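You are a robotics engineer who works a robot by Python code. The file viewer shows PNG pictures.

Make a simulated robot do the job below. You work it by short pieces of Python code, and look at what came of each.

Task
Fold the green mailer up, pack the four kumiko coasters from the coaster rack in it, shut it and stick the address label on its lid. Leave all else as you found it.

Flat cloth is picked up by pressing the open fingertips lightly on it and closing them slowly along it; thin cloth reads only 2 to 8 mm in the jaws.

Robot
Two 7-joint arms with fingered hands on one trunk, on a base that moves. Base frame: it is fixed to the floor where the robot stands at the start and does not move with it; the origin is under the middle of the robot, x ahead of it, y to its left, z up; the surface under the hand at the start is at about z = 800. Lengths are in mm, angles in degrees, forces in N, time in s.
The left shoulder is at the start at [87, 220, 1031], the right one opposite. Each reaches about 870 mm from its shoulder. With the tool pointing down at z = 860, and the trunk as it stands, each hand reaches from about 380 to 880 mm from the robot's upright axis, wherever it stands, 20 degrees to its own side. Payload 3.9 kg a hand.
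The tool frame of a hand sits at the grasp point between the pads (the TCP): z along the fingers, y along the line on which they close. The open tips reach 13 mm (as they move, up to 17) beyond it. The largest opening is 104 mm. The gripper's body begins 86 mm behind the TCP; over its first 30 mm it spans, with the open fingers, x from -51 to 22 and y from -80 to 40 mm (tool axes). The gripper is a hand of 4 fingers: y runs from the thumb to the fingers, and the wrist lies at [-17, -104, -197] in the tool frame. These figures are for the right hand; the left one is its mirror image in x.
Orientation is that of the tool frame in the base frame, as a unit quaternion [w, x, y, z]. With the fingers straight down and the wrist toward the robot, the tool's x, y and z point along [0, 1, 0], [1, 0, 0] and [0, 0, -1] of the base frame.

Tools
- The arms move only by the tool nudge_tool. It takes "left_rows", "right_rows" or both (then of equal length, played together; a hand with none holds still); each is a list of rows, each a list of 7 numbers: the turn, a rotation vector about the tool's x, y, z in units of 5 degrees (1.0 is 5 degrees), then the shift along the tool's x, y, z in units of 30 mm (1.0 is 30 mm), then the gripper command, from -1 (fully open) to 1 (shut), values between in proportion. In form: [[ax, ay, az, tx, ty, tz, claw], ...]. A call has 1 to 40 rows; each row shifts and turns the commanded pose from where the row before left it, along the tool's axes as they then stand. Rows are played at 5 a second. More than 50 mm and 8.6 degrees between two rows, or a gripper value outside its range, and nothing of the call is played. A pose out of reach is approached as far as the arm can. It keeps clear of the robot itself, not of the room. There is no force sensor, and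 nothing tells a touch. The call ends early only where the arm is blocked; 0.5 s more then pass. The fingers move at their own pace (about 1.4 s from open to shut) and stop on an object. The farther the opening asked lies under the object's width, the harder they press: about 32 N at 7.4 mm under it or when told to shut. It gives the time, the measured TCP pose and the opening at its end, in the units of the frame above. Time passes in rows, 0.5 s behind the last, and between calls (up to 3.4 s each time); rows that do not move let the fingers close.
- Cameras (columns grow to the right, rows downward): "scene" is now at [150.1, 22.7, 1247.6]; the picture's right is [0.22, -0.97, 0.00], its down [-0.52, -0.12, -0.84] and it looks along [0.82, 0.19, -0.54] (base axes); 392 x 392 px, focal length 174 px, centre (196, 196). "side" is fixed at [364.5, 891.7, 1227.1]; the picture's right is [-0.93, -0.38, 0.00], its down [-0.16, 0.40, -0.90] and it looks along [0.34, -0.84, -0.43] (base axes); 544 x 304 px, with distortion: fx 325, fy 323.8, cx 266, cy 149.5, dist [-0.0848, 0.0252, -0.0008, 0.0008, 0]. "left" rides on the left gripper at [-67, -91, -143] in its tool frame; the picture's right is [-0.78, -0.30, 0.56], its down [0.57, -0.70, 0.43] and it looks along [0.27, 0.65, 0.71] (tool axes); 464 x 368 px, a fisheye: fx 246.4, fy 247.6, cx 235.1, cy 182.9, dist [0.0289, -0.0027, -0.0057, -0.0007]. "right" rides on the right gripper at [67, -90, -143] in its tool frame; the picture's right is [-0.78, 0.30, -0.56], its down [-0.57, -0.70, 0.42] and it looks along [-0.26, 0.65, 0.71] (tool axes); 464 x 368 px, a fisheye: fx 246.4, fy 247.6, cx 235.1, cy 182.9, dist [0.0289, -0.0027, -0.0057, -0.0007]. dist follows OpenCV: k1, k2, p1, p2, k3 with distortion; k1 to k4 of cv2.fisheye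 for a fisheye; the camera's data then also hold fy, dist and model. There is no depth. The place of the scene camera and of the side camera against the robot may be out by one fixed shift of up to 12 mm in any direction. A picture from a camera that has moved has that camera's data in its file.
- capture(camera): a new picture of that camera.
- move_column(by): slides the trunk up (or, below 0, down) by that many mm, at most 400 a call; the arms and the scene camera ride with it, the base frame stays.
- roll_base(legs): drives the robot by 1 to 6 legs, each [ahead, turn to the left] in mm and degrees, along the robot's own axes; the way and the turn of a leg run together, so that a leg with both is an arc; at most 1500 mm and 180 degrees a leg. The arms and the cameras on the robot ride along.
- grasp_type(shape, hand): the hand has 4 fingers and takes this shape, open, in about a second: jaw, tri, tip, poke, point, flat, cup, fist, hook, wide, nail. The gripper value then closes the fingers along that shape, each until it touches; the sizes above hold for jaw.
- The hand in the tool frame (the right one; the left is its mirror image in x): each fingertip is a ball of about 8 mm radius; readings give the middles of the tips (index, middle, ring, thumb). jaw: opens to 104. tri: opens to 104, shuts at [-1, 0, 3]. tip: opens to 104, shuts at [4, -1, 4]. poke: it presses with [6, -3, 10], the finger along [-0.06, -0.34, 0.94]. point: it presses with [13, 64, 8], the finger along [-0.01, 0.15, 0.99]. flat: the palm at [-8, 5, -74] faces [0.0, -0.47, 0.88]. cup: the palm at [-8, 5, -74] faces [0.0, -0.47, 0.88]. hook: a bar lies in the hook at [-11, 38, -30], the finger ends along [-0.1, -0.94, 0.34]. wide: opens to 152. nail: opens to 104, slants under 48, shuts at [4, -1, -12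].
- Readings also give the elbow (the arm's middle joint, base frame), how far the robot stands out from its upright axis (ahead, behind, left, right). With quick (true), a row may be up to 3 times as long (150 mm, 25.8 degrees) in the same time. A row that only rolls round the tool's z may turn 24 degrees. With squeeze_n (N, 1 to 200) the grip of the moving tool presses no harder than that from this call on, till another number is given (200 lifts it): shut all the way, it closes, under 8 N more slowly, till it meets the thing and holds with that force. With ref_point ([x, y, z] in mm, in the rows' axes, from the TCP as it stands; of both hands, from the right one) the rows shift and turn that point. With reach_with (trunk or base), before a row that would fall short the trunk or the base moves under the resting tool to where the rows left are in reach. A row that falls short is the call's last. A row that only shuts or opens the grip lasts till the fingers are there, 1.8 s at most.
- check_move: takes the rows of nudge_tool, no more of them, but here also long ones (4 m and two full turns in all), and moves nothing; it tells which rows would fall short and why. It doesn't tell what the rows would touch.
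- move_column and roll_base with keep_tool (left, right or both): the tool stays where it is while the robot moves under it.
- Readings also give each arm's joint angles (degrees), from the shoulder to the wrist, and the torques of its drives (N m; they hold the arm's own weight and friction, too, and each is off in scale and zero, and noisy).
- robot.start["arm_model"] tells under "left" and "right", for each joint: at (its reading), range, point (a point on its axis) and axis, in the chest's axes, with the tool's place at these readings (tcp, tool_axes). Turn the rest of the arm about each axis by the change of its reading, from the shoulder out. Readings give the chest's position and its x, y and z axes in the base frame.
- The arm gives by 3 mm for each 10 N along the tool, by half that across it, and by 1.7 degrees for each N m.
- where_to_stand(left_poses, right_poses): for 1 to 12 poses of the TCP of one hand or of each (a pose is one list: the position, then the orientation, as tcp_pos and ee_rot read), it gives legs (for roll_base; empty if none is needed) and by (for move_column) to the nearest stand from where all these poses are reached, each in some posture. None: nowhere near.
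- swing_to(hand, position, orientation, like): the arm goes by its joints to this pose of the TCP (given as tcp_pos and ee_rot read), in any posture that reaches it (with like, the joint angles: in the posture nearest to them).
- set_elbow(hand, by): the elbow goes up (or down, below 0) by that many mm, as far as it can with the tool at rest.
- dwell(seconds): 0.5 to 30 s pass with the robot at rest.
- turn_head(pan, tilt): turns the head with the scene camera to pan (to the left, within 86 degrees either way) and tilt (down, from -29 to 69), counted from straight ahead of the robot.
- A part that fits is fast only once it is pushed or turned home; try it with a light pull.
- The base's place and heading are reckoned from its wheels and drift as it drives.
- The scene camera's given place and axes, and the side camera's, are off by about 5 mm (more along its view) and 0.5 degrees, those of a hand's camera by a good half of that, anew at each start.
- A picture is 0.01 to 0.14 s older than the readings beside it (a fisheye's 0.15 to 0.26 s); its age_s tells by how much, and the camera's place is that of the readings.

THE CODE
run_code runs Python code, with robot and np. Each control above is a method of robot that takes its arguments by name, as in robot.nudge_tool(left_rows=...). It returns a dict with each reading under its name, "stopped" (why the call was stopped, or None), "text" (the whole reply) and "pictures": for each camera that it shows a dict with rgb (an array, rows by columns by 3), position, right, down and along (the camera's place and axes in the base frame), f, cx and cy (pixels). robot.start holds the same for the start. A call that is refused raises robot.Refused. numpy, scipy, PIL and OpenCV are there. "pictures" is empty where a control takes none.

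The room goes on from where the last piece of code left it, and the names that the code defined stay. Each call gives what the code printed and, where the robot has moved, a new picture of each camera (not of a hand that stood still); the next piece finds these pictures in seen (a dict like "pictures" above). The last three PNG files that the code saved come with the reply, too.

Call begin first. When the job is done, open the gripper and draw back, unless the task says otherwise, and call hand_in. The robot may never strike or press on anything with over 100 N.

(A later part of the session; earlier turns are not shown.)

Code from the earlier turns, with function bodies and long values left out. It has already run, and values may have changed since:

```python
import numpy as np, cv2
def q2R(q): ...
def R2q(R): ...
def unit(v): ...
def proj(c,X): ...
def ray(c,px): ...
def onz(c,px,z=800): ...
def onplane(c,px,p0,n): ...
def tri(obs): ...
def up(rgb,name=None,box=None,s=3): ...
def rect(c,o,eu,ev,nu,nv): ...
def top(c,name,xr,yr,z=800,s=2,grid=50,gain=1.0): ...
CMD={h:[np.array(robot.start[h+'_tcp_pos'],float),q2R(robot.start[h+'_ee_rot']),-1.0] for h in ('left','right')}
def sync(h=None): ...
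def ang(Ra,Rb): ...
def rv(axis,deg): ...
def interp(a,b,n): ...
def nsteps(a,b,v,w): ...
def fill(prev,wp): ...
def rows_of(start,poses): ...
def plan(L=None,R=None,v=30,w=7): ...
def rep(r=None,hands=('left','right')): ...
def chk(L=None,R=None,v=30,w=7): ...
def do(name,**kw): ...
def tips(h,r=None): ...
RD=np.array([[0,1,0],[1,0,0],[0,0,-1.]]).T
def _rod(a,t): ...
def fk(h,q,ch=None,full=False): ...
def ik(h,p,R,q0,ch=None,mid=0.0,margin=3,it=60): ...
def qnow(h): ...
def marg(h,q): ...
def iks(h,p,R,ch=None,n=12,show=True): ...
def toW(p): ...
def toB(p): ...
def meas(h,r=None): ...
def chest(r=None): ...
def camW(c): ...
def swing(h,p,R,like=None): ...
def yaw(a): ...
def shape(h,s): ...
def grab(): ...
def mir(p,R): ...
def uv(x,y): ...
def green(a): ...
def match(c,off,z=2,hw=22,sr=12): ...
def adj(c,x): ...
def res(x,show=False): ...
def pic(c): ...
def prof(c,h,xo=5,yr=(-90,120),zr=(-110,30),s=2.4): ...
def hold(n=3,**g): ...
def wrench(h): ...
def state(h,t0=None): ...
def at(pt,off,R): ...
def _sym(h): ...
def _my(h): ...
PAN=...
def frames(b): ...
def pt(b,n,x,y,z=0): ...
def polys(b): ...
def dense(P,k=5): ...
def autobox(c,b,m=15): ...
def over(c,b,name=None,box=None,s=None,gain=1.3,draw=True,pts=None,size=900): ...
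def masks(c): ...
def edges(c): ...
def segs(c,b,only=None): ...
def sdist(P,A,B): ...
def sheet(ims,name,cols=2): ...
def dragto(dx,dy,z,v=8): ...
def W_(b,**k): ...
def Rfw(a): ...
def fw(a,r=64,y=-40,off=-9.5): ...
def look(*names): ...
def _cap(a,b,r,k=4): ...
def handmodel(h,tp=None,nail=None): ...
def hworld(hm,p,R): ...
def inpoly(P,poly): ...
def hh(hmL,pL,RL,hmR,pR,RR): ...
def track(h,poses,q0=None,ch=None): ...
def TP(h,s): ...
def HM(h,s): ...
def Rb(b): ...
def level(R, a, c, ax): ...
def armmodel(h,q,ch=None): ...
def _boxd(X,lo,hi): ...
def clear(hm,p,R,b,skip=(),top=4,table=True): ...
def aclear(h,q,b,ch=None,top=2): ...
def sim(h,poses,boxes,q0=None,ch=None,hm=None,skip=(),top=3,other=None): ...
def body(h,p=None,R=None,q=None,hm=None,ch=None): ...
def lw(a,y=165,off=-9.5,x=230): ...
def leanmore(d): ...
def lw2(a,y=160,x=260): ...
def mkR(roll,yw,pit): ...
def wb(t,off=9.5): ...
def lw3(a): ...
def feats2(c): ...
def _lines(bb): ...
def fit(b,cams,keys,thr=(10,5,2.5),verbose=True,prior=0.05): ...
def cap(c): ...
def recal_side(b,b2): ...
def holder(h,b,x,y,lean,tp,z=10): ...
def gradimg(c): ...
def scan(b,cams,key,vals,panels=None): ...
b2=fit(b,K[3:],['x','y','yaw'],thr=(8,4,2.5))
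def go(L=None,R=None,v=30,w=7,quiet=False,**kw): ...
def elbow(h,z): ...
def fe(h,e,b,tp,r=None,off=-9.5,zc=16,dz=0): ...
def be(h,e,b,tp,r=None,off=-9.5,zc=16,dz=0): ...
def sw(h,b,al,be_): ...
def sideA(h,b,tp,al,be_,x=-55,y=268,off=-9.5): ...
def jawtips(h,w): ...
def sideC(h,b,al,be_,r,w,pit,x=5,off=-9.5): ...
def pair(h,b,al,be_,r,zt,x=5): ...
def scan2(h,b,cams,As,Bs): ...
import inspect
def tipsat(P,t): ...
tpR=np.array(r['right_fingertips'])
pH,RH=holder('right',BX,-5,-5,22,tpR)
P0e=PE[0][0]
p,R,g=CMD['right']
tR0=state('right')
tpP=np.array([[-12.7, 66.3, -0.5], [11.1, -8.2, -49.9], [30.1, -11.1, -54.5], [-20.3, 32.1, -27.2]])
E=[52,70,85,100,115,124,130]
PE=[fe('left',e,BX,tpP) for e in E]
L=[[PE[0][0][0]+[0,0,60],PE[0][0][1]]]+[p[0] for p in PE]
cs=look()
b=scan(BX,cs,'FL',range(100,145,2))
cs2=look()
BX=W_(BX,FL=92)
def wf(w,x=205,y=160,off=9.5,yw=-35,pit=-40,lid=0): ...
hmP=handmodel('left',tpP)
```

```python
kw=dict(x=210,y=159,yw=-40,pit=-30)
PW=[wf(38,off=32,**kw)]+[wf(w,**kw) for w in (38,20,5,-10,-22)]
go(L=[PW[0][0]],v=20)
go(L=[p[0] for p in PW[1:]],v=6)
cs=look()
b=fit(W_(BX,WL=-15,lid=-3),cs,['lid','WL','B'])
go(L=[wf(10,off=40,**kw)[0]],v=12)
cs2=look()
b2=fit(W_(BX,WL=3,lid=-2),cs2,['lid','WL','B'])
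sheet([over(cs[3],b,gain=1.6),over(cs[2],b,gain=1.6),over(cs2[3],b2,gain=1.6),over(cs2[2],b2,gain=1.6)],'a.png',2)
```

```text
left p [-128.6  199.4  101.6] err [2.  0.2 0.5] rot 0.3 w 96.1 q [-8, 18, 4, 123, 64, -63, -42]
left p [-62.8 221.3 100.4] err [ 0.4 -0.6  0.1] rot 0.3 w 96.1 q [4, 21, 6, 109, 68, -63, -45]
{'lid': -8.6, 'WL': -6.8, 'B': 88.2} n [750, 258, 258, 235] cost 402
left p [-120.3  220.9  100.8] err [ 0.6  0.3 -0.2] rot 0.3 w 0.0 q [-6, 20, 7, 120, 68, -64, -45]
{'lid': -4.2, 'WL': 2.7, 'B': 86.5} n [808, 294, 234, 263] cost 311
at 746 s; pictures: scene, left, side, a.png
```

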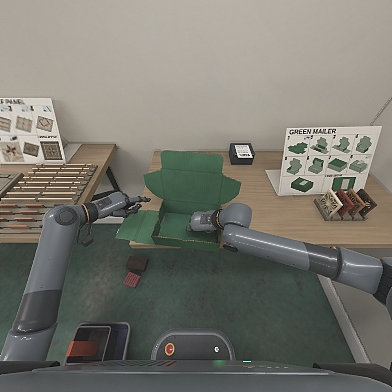

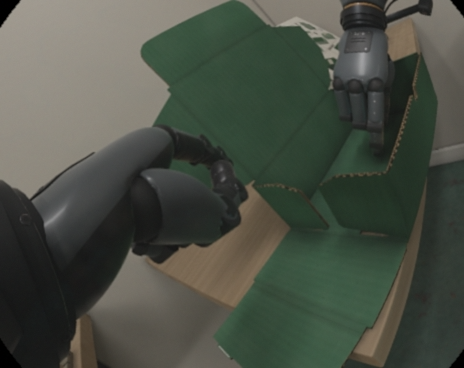

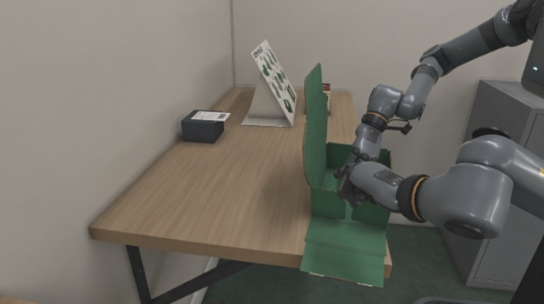

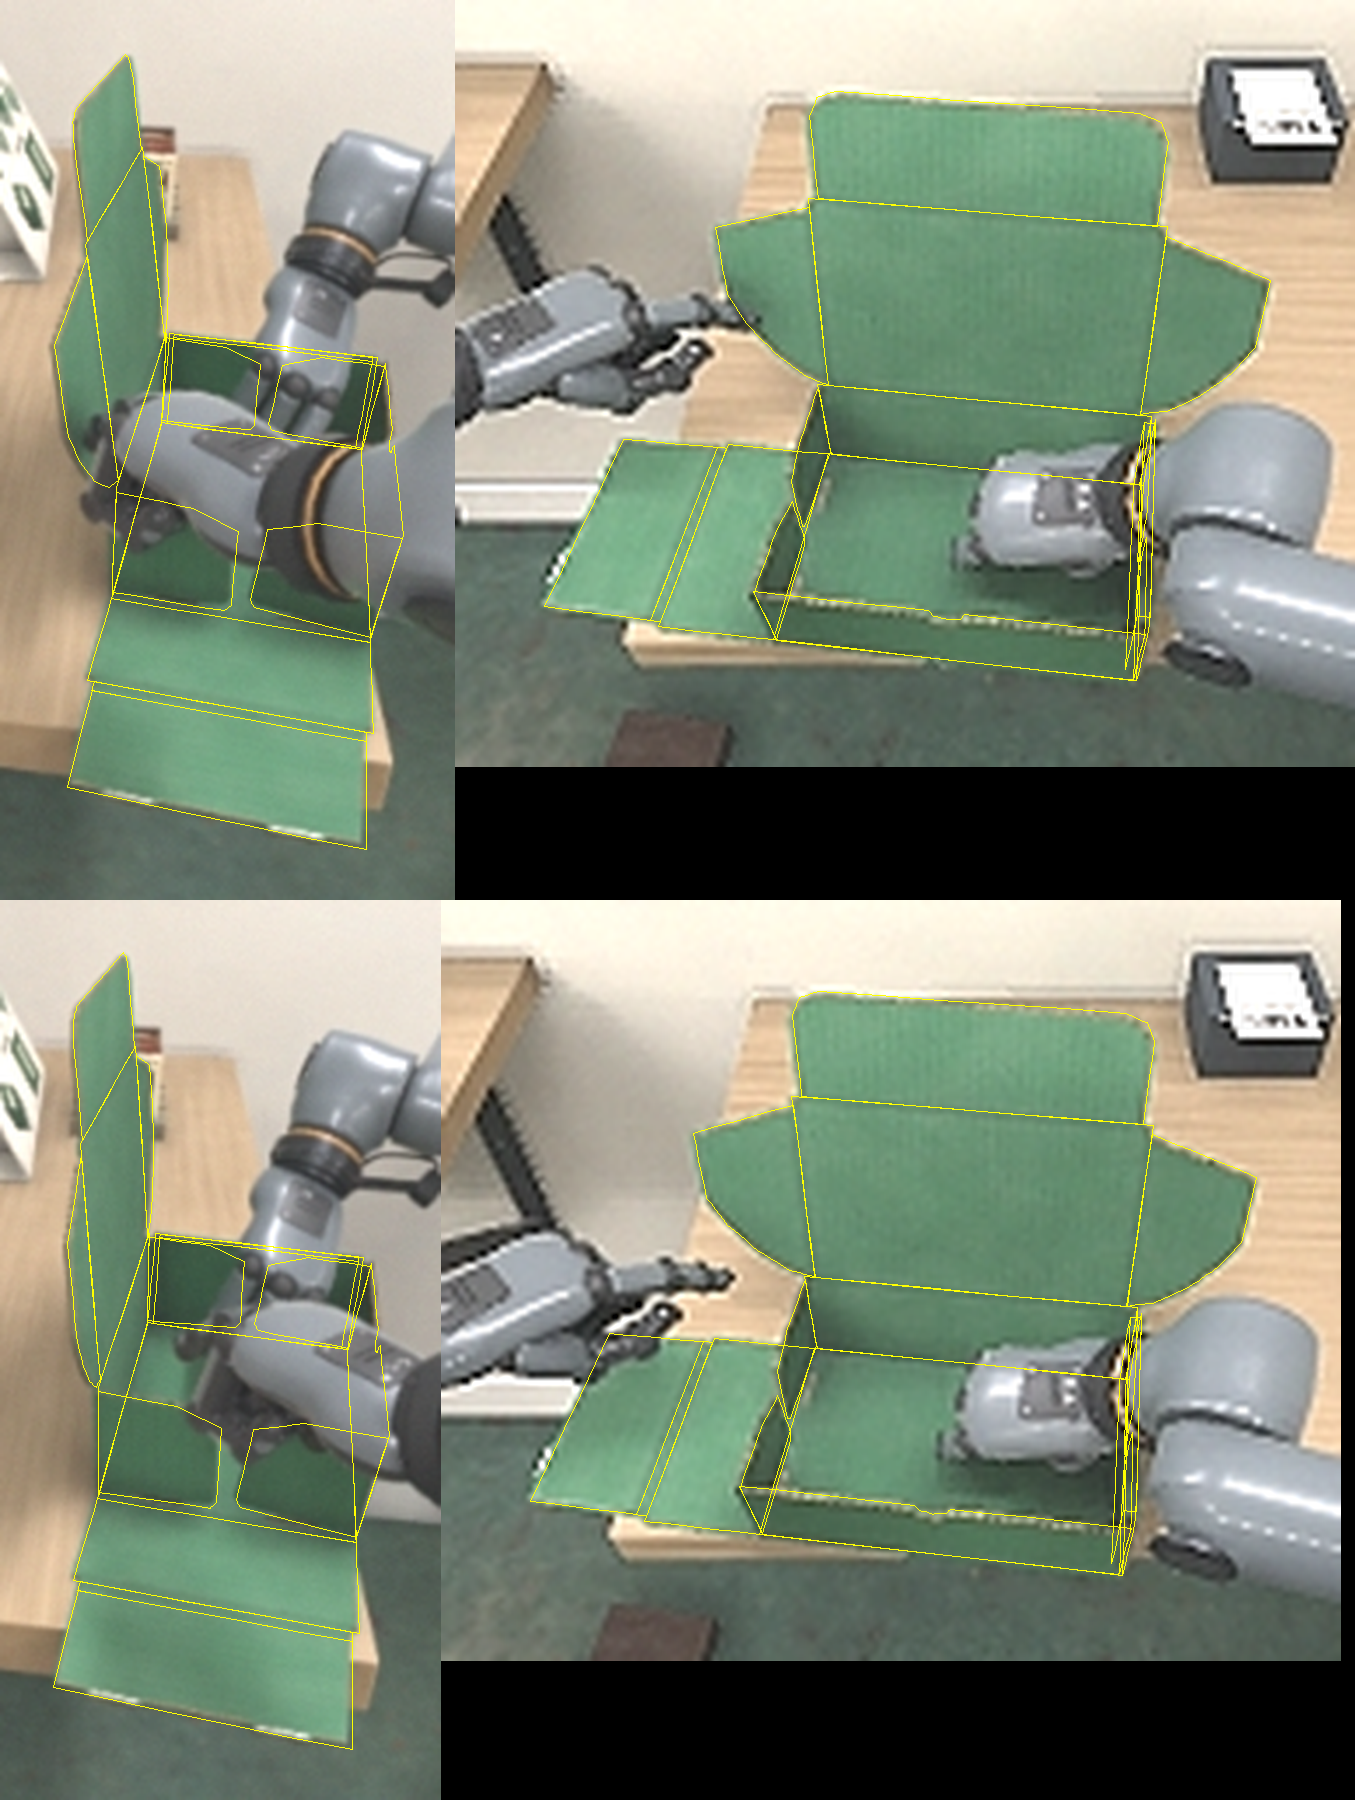

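```python
BX=W_(BX,WL=2.5,lid=-5,B=87.3)
def be2(e,yw=-90,lean=0,zc=16,r=None,off=-9.5):
    r=r or np.interp(e,[0,95,125],[62,57,63]); bb=W_(BX,B=88,BL=e)
    R=Rb(BX)@rv([0,1,0],lean)@yaw(yw)@rv([0,1,0],-17)@RD
    return [at(pt(bb,'BL',77.3+zc,118+r,off),tpP[0],R),R,-1],bb
for yw,lean in [(-90,0),(-100,0),(-105,5)]:
    print(yw,lean)
    PB=[be2(e,yw,lean) for e in (70,90,110,128)]
    sim('left',[p[0] for p in PB],[p[1] for p in PB],hm=hmP,top=5)
```

```text
-90 0
  [37, 41, -30, 61, 106, -84, -92] m31  [('fore-WL', 106), ('wr-IL', 123)] [('t0-BL', 0), ('f0-BL', 1), ('t0-OL', 8), ('th-SL', 10), ('th-IL', 10)] 
  [35, 42, -31, 66, 107, -81, -89] m34  [('fore-WL', 90), ('wr-IL', 113)] [('t0-BL', 0), ('f0-BL', 1), ('t0-OL', 9), ('t0-floor', 10), ('th-OL', 10)] 
  [34, 41, -31, 70, 106, -79, -86] m35  [('fore-WL', 73), ('wr-WL', 97)] [('t0-BL', 0), ('f0-BL', 1), ('t0-floor', 9), ('th-OL', 10), ('t0-table', 11)] 
  [34, 39, -32, 71, 104, -78, -85] m37  [('fore-WL', 56), ('wr-WL', 77)] [('palm-WL', 0), ('t0-BL', 0), ('f0-BL', 1), ('f2-WL', 5), ('f2-BL', 6)] 
-100 0
  [51, 36, -43, 41, 114, -90, -105] m24  [('fore-WL', 93), ('wr-IL', 120)] [('t0-BL', 0), ('f0-BL', 1), ('t0-OL', 8), ('th-SL', 10), ('th-IL', 10)] 
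  [48, 38, -42, 50, 114, -87, -101] m27  [('fore-WL', 74), ('wr-WL', 104)] [('t0-BL', 0), ('f0-BL', 1), ('t0-OL', 9), ('t0-floor', 10), ('th-OL', 10)] 
  [45, 38, -41, 55, 112, -85, -98] m29  [('fore-WL', 54), ('wr-WL', 83)] [('t0-BL', 0), ('f0-BL', 1), ('palm-WL', 3), ('f2-WL', 7), ('t0-floor', 9)] 
  [45, 36, -41, 56, 111, -84, -96] m30  [('fore-WL', 35), ('wr-WL', 63)] [('palm-WL', -10), ('f2-WL', -5), ('f2-BL', -5), ('f2-B', -4), ('t0-BL', 0)] 
-105 5
  [60, 23, -26, 17, 91, -103, -113] m11 UNREACH 14 1 [('fore-WL', 77), ('wr-WL', 115)] [('t0-BL', 0), ('f0-BL', 1), ('t0-OL', 8), ('th-SL', 9), ('th-IL', 9)] 
  [52, 25, -24, 32, 92, -102, -105] m12 UNREACH 7 0 [('fore-WL', 64), ('wr-WL', 98)] [('t0-BL', 0), ('f0-BL', 1), ('t0-OL', 9), ('th-OL', 9), ('t0-floor', 10)] 
  [58, 29, -50, 30, 117, -94, -107] m20  [('fore-WL', 48), ('wr-WL', 80)] [('t0-BL', 0), ('f0-BL', 0), ('palm-WL', 4), ('f2-WL', 6), ('f2-B', 8)] 
  [57, 27, -49, 32, 116, -93, -105] m22  [('fore-WL', 31), ('wr-WL', 62)] [('f2-BL', -11), ('f2-B', -10), ('palm-WL', -4), ('f2-WL', -3), ('f0-BL', 0)]
at 746 s; pictures: none, as the robot has not moved
```

```python
PB=[be2(e,-85,-2) for e in (66,80,95,108,118,123)]
a=PB[0][0]; top_=[a[0]+[-5,10,100],a[1],-1]
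sim('left',[top_,[a[0]+[0,3,50],a[1]]]+[p[0] for p in PB],[BX,BX]+[p[1] for p in PB],hm=hmP,top=4,skip=('OL','SL','IL','floor','BL'))
p,R,g=CMD['left']
go(L=[[p+[-10,30,10],R,g],top_],v=20,w=7)
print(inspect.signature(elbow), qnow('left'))
go(L=[[a[0]+[0,3,50],a[1],-1],a],v=15)
go(L=[p[0] for p in PB[1:]],v=7)
go(L=[p[0] for p in PB[:-1][::-1]]+[[a[0]+[0,3,50],a[1],-1],top_],v=15)
cs2=look()
fl=scan(BX,cs2,'FL',range(70,125,2)); bl=scan(BX,cs2,'BL',range(70,125,2))
BX=W_(BX,FL=fl,BL=bl)
sheet([over(c,BX,gain=1.6) for c in cs2],'a.png',2)
```

```text
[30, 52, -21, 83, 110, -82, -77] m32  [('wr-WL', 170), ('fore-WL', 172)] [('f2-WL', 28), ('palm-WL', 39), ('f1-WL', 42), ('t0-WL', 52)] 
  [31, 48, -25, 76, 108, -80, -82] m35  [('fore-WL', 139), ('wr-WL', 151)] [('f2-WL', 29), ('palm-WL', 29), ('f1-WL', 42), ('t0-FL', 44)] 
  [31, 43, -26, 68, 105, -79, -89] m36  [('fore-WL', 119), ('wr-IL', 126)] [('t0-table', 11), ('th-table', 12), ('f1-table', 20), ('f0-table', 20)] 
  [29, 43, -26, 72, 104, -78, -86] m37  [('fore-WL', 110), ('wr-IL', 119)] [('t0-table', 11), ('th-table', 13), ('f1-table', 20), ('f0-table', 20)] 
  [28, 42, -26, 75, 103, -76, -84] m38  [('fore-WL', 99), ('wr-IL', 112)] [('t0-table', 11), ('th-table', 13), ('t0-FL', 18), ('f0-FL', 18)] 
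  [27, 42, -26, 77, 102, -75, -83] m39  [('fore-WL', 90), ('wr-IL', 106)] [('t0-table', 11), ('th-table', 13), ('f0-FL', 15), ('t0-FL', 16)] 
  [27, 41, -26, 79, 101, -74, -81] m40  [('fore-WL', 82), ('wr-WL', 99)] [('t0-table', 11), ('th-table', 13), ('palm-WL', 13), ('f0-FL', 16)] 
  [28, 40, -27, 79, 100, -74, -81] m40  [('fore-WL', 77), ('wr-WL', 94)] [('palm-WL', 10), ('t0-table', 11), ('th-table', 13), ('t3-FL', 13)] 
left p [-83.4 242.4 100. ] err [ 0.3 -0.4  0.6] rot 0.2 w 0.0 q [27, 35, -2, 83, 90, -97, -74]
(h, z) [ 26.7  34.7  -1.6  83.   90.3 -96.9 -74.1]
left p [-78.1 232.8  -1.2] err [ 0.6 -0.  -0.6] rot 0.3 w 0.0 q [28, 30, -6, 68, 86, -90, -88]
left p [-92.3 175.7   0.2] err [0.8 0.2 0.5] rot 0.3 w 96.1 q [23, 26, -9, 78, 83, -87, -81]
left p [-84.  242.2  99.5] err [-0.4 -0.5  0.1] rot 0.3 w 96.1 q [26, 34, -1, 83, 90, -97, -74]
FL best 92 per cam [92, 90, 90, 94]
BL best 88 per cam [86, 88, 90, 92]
at 756 s; pictures: scene, left, side, a.png
```

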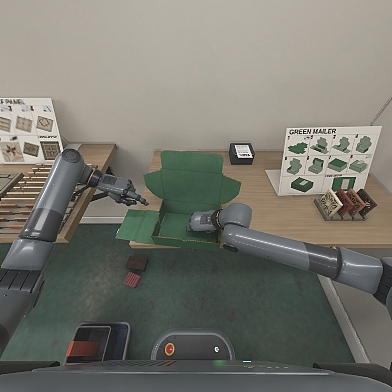

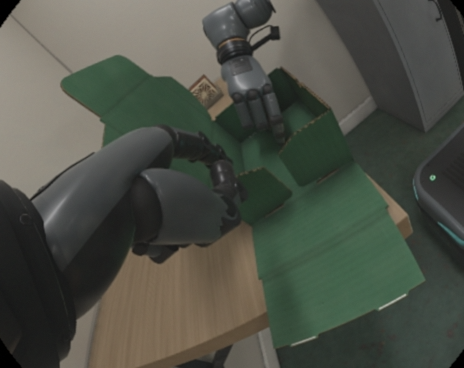

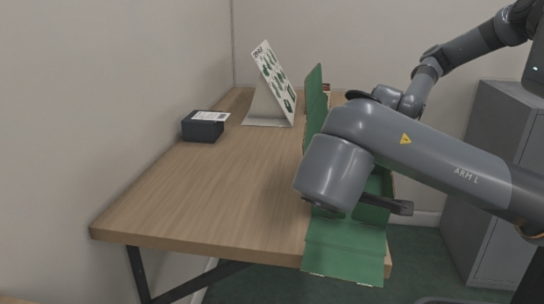

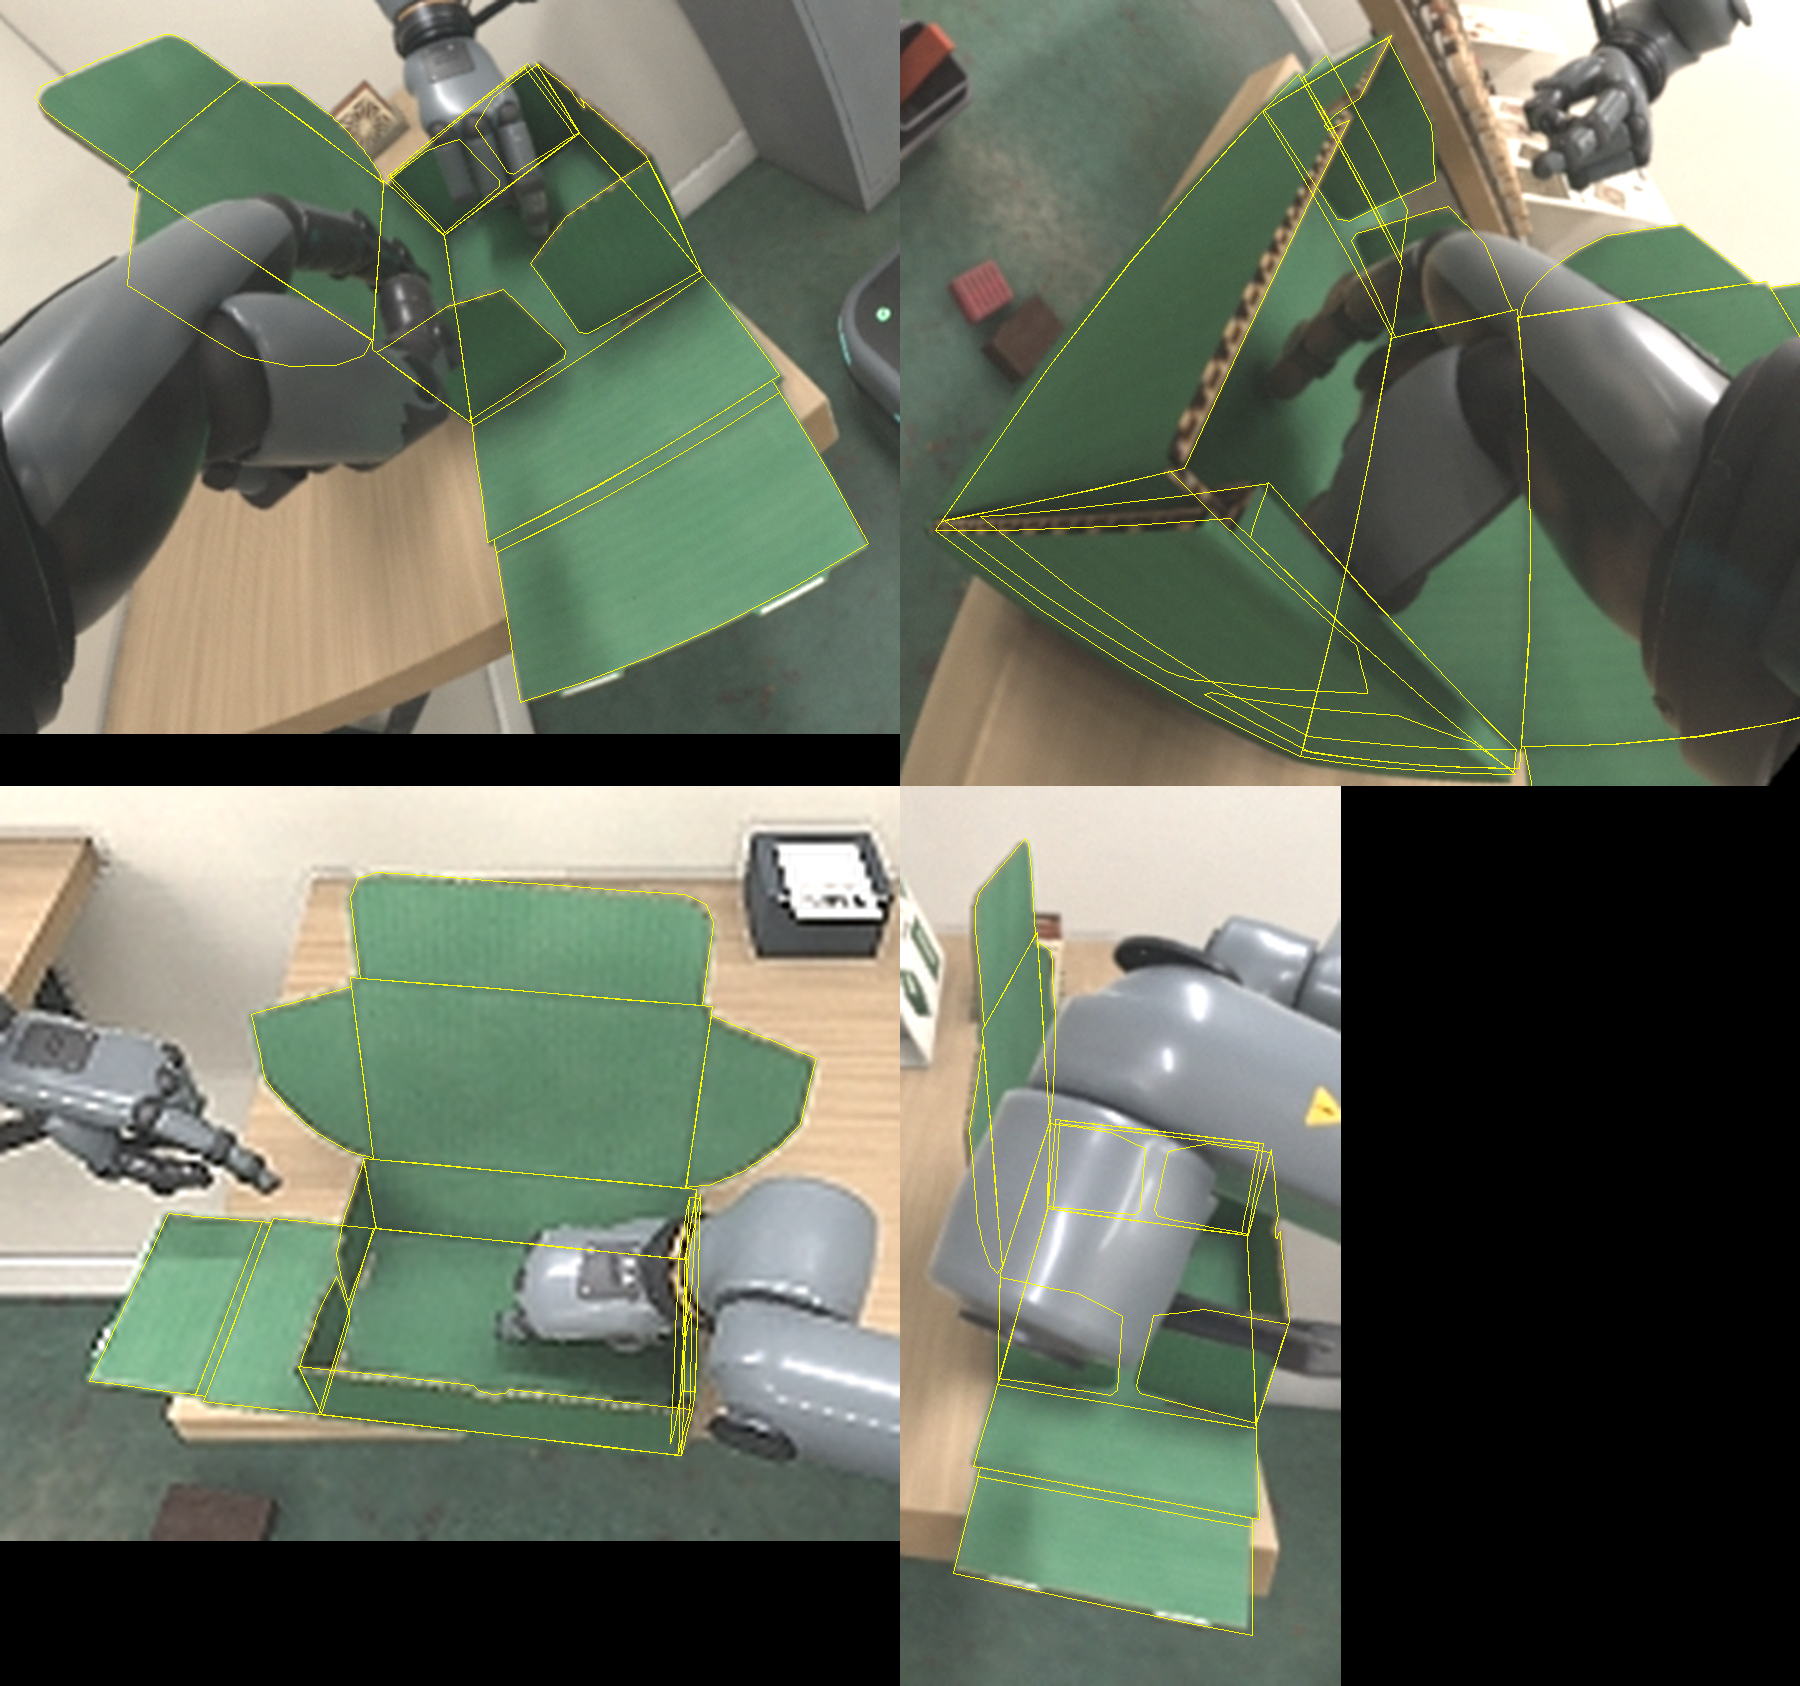

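```python
p,R,g=CMD['left']
go(L=[[p+[-50,20,20],Rb(BX)@yaw(-72)@rv([0,1,0],-17)@RD,g]],v=20)
shape('left','nail'); do('dwell',seconds=0.8)
r=hold(4,left=0.1); tpN=np.array(r['left_fingertips'])
r=do('set_elbow',hand='left',by=80); sync('left') if False else None
print(qnow('left'), meas('left')[0], CMD['left'][0])
hmN=handmodel('left',tpN,nail=True)
STL=[(0,0,-30),(6,5,-30),(15,12,-30),(28,18,-28),(42,18,-24),(56,18,-18),(70,18,-12),(82,18,-12),(90,22,-12),(90,38,-12),(90,55,-12)]
PA=[sideA('left',BX,tpN,*s) for s in STL]
A1=sideA('left',BX,tpN,0,0,-30,y=300,off=-13); A2=sideA('left',BX,tpN,0,0,-30,y=268,off=-13)
for P in [A1,A2]+PA: print(P[0][0].round(0),(P[0][0]+tpN@P[0][1].T)[[0,3]].round(0).tolist())
sim('left',[[A1[0][0]+[0,0,70],A1[0][1]],A1[0],A2[0]]+[p[0] for p in PA],[BX,BX,BX]+[p[1] for p in PA],hm=hmN,top=4)
```

```text
left p [-133.2  262.1  118.1] err [ 0.4 -0.7 -1.3] rot 0.2 w 96.1 q [11, 37, 7, 103, 89, -92, -60]
left nail [[-11.7, 57.0, 3.6], [11.5, -3.7, -46.7], [30.2, -8.1, -55.3], [-1.5, -57.3, 2.2]]
left w 46.2 [[-9.7, 30.2, -11.0], [10.3, -3.8, -45.2], [30.6, -7.6, -54.7], [0.0, -31.9, -13.6]]
[ 12.4  59.8  -9.3 103.  108.9 -71.8 -62.4] [-133.45634927  262.05713276  117.8       ] [-133.67225747  262.79560474  119.42018635]
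[-128.  291.   -8.] [[-133.0, 269.0, 17.0], [-135.0, 325.0, -12.0]]
[-132.  259.   -8.] [[-137.0, 237.0, 17.0], [-138.0, 293.0, -12.0]]
[-132.  259.   -4.] [[-137.0, 237.0, 21.0], [-138.0, 293.0, -8.0]]
[-133.  259.   16.] [[-140.0, 236.0, 39.0], [-138.0, 293.0, 13.0]]
[-136.  253.   44.] [[-144.0, 229.0, 67.0], [-139.0, 288.0, 44.0]]
[-139.  236.   78.] [[-149.0, 211.0, 99.0], [-139.0, 270.0, 80.0]]
[-140.  213.  104.] [[-152.0, 188.0, 123.0], [-138.0, 247.0, 108.0]]
[-137.  184.  124.] [[-149.0, 158.0, 141.0], [-135.0, 218.0, 130.0]]
[-135.  151.  136.] [[-147.0, 124.0, 152.0], [-132.0, 184.0, 144.0]]
[-138.  121.  139.] [[-150.0, 93.0, 154.0], [-136.0, 154.0, 149.0]]
[-141.   96.  137.] [[-153.0, 68.0, 150.0], [-139.0, 129.0, 148.0]]
[-143.   80.  128.] [[-155.0, 51.0, 139.0], [-141.0, 112.0, 141.0]]
[-145.   66.  114.] [[-157.0, 36.0, 123.0], [-142.0, 96.0, 130.0]]
  [11, 47, -2, 85, 113, -81, -80] m33  [('wr-strips', 93), ('wr-table2', 121)] [('th-IL', 50), ('t3-IL', 51), ('t0-IL', 76), ('f1-IL', 78)] 
  [14, 42, -5, 73, 110, -82, -90] m33  [('wr-strips', 31), ('wr-table2', 52)] [('t0-IL', 6), ('f1-IL', 8), ('f2-IL', 9), ('f0-IL', 13)] 
  [11, 39, -6, 79, 107, -79, -87] m36  [('wr-strips', 54), ('wr-table2', 65)] [('th-IL', -1), ('t3-IL', 4), ('t0-IL', 6), ('t0-SL', 8)] 
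  [11, 40, -5, 79, 107, -79, -86] m36  [('wr-strips', 56), ('wr-table2', 68)] [('th-IL', -2), ('t3-IL', 0), ('t0-IL', 10), ('t0-SL', 11)] 
  [12, 43, -8, 83, 108, -79, -83] m35  [('wr-strips', 79), ('wr-table2', 95)] [('t3-IL', 0), ('th-IL', 0), ('f2-IL', 13), ('f1-IL', 14)] 
  [14, 48, -11, 88, 109, -80, -80] m35  [('wr-strips', 118), ('wr-IL', 130)] [('t3-IL', 0), ('th-IL', 4), ('f2-IL', 15), ('f1-IL', 17)] 
  [18, 53, -16, 94, 110, -80, -75] m35  [('wr-IL', 133), ('fore-IL', 167)] [('t3-IL', 0), ('th-IL', 7), ('f2-IL', 17), ('f1-IL', 18)] 
  [23, 56, -20, 98, 111, -79, -71] m35  [('wr-IL', 134), ('wr-WL', 158)] [('t3-IL', 0), ('th-IL', 9), ('f2-IL', 17), ('f1-IL', 17)] 
  [27, 57, -24, 103, 108, -77, -63] m38  [('wr-WL', 137), ('wr-IL', 137)] [('t3-IL', 0), ('th-IL', 10), ('f1-IL', 15), ('f2-IL', 15)] 
  [32, 57, -29, 106, 105, -74, -57] m37  [('wr-WL', 116), ('wr-IL', 140)] [('t3-IL', 0), ('th-IL', 10), ('f2-IL', 14), ('f1-IL', 14)] 
  [36, 56, -34, 109, 101, -71, -51] m34  [('wr-WL', 104), ('wr-T', 116)] [('t3-IL', 0), ('th-IL', 10), ('f2-IL', 12), ('f1-IL', 13)] 
  [40, 55, -40, 111, 98, -69, -46] m33  [('wr-T', 91), ('wr-WL', 97)] [('t3-IL', 0), ('th-IL', 9), ('f2-IL', 12), ('f1-IL', 12)] 
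  [45, 54, -46, 111, 94, -68, -41] m32  [('wr-T', 72), ('wr-lid', 90)] [('t3-IL', 0), ('th-IL', 8), ('f2-IL', 12), ('f1-IL', 13)] 
  [49, 53, -53, 111, 90, -67, -37] m33  [('wr-T', 56), ('wr-lid', 75)] [('t3-IL', 0), ('th-IL', 7), ('f2-IL', 13), ('f1-IL', 14)]
at 763 s; pictures: scene, left, side
```

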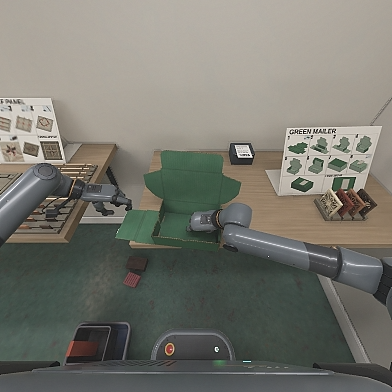

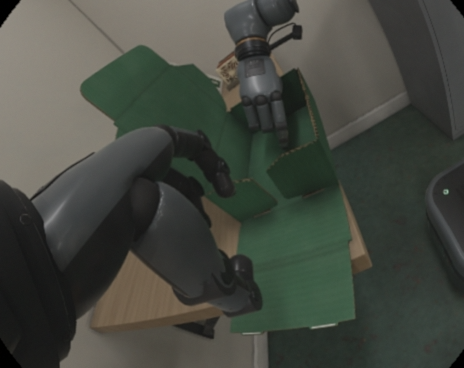

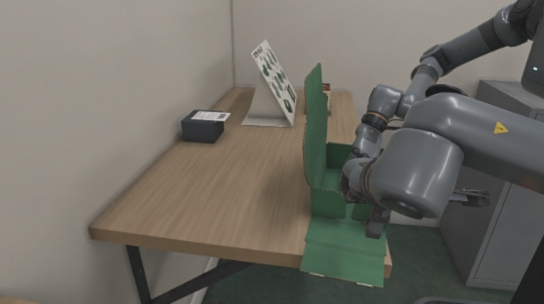

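```python
STL=[(0,0,-15),(6,5,-15),(15,12,-15),(28,18,-15),(42,18,-15),(56,18,-14),(70,18,-12),(82,18,-12),(90,22,-12),(90,38,-12),(90,55,-12)]
PA=[sideA('left',BX,tpN,*s,y=np.interp(s[0],[0,28],[270,267])) for s in STL]
A1=sideA('left',BX,tpN,0,0,-15,y=297,off=-13); A2=sideA('left',BX,tpN,0,0,-15,y=270,off=-13)
g=0.1
go(L=[[A1[0][0]+[0,0,80],A1[0][1],g],[A1[0][0]+[0,0,35],A1[0][1],g]],v=15)
tL0=state('left')
go(L=[A1[0]+[g]],v=8)
state('left',tL0); print(tips('left').round(1))
cs=look()
sheet([over(c,BX,gain=1.6) for c in cs],'a.png',2)
```

```text
left p [-112.3  285.4   26. ] err [ 1.2 -1.2 -1.5] rot 0.3 w 46.2 q [16, 47, -10, 75, 115, -79, -87]
left cmd [-113.4  286.6   27.5] err [ 1.2 -1.2 -1.5] tipz [50.7 63.2 69.4 21.7] 
left p [-113.9  287.    -7.7] err [-0.4  0.4 -0.2] rot 0.1 w 46.2 q [18, 44, -11, 69, 113, -80, -92]
left cmd [-113.4  286.6   -7.5] err [-0.4  0.4 -0.2] tipz [ 17.   29.5  35.8 -11.9] F [ 0.7 -1.4  0.1]
[[-119.2  264.9   17. ]
 [-108.9  314.5   29.5]
 [ -90.6  326.5   35.8]
 [-120.8  320.8  -11.9]]
at 767 s; pictures: scene, left, side, a.png
```

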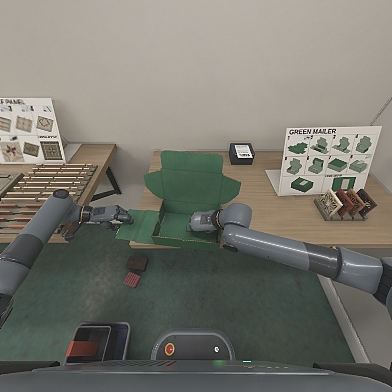

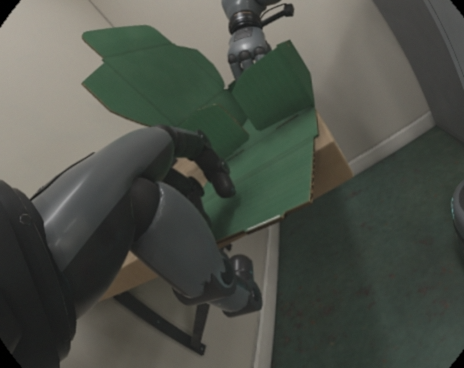

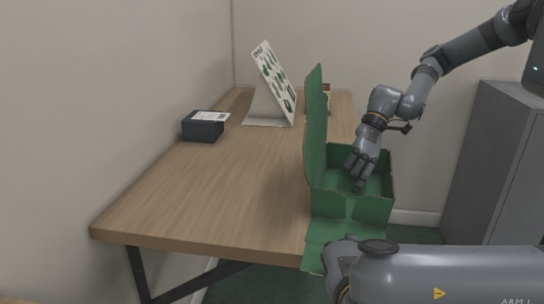

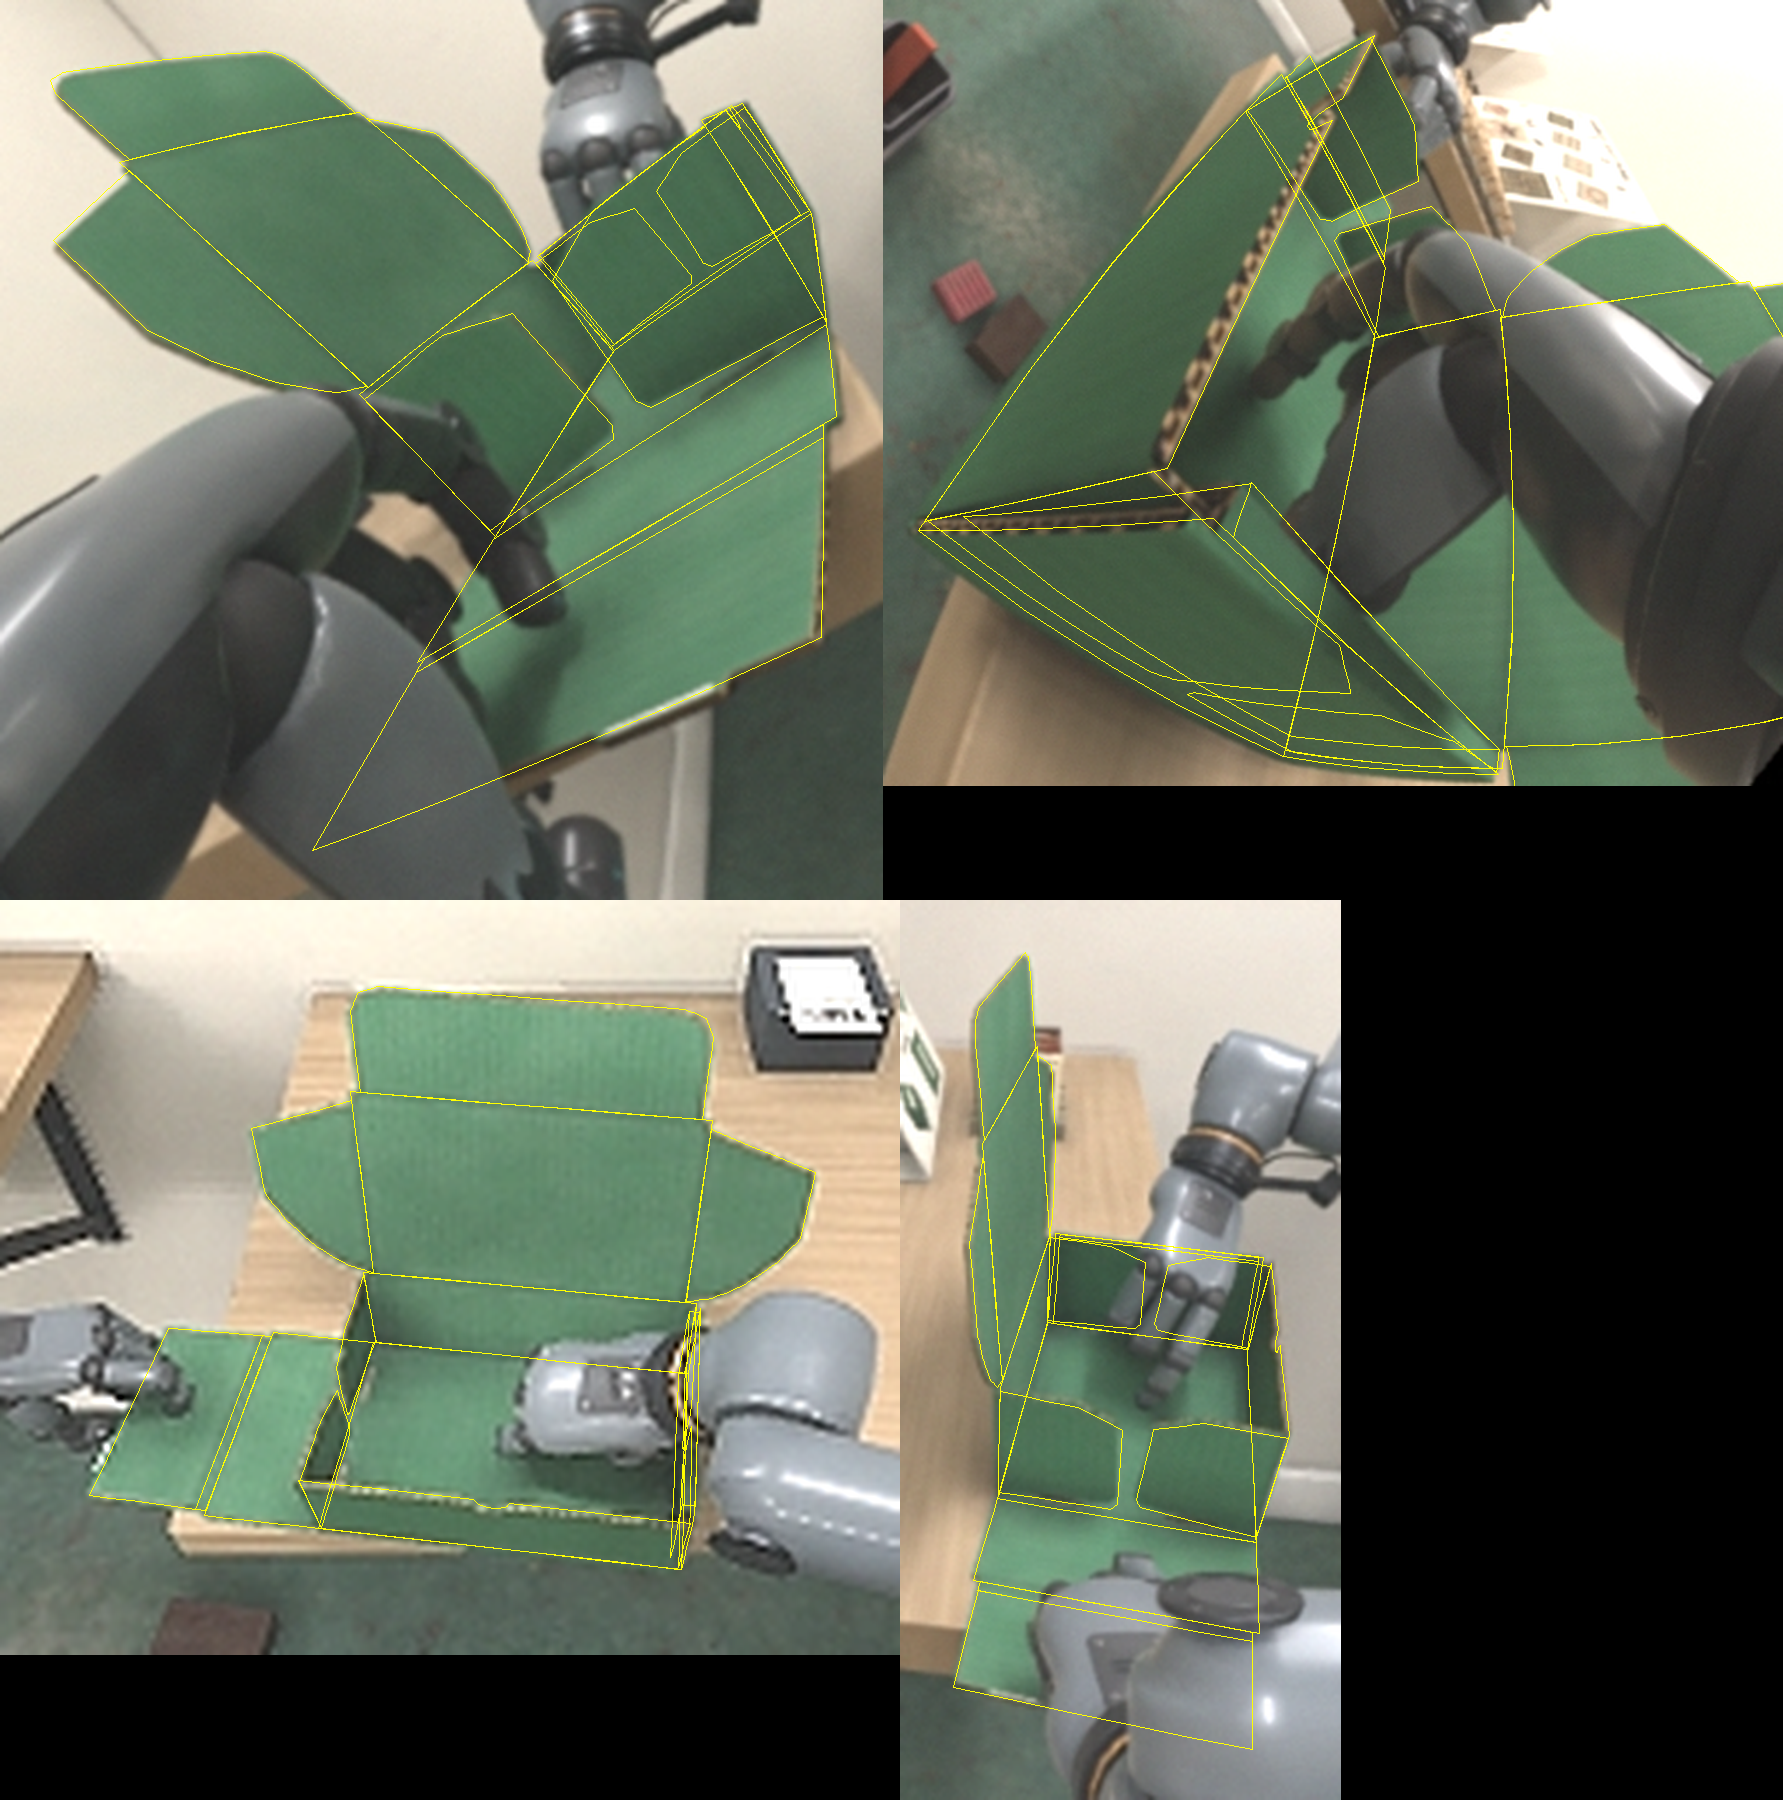

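```python
go(L=[A2[0]+[g]],v=8)
go(L=[p[0]+[g] for p in PA[:5]],v=10)
cs=look()
b=scan2('left',BX,cs,range(25,60,2),range(0,40,3))
state('right',tR0)
sheet([over(c,b,gain=1.6) for c in cs],'a.png',2)
```

```text
left p [-116.   258.5   -7.9] err [ 0.4 -1.3 -0.4] rot 0.1 w 46.2 q [16, 43, -12, 74, 112, -76, -89]
left p [-130.2  210.7  103.9] err [ 1.1 -0.8  0.6] rot 0.1 w 46.2 q [24, 52, -18, 96, 107, -82, -70]
side left (np.float32(2.4546158), 41, 21)
right cmd [-139.8  -18.6   10.1] err [-0.8  0.3  7.8] tipz [12.3 64.9 80.6 13.4] F [  1.    0.9 -14.6]
at 772 s; pictures: scene, left, side, a.png
```

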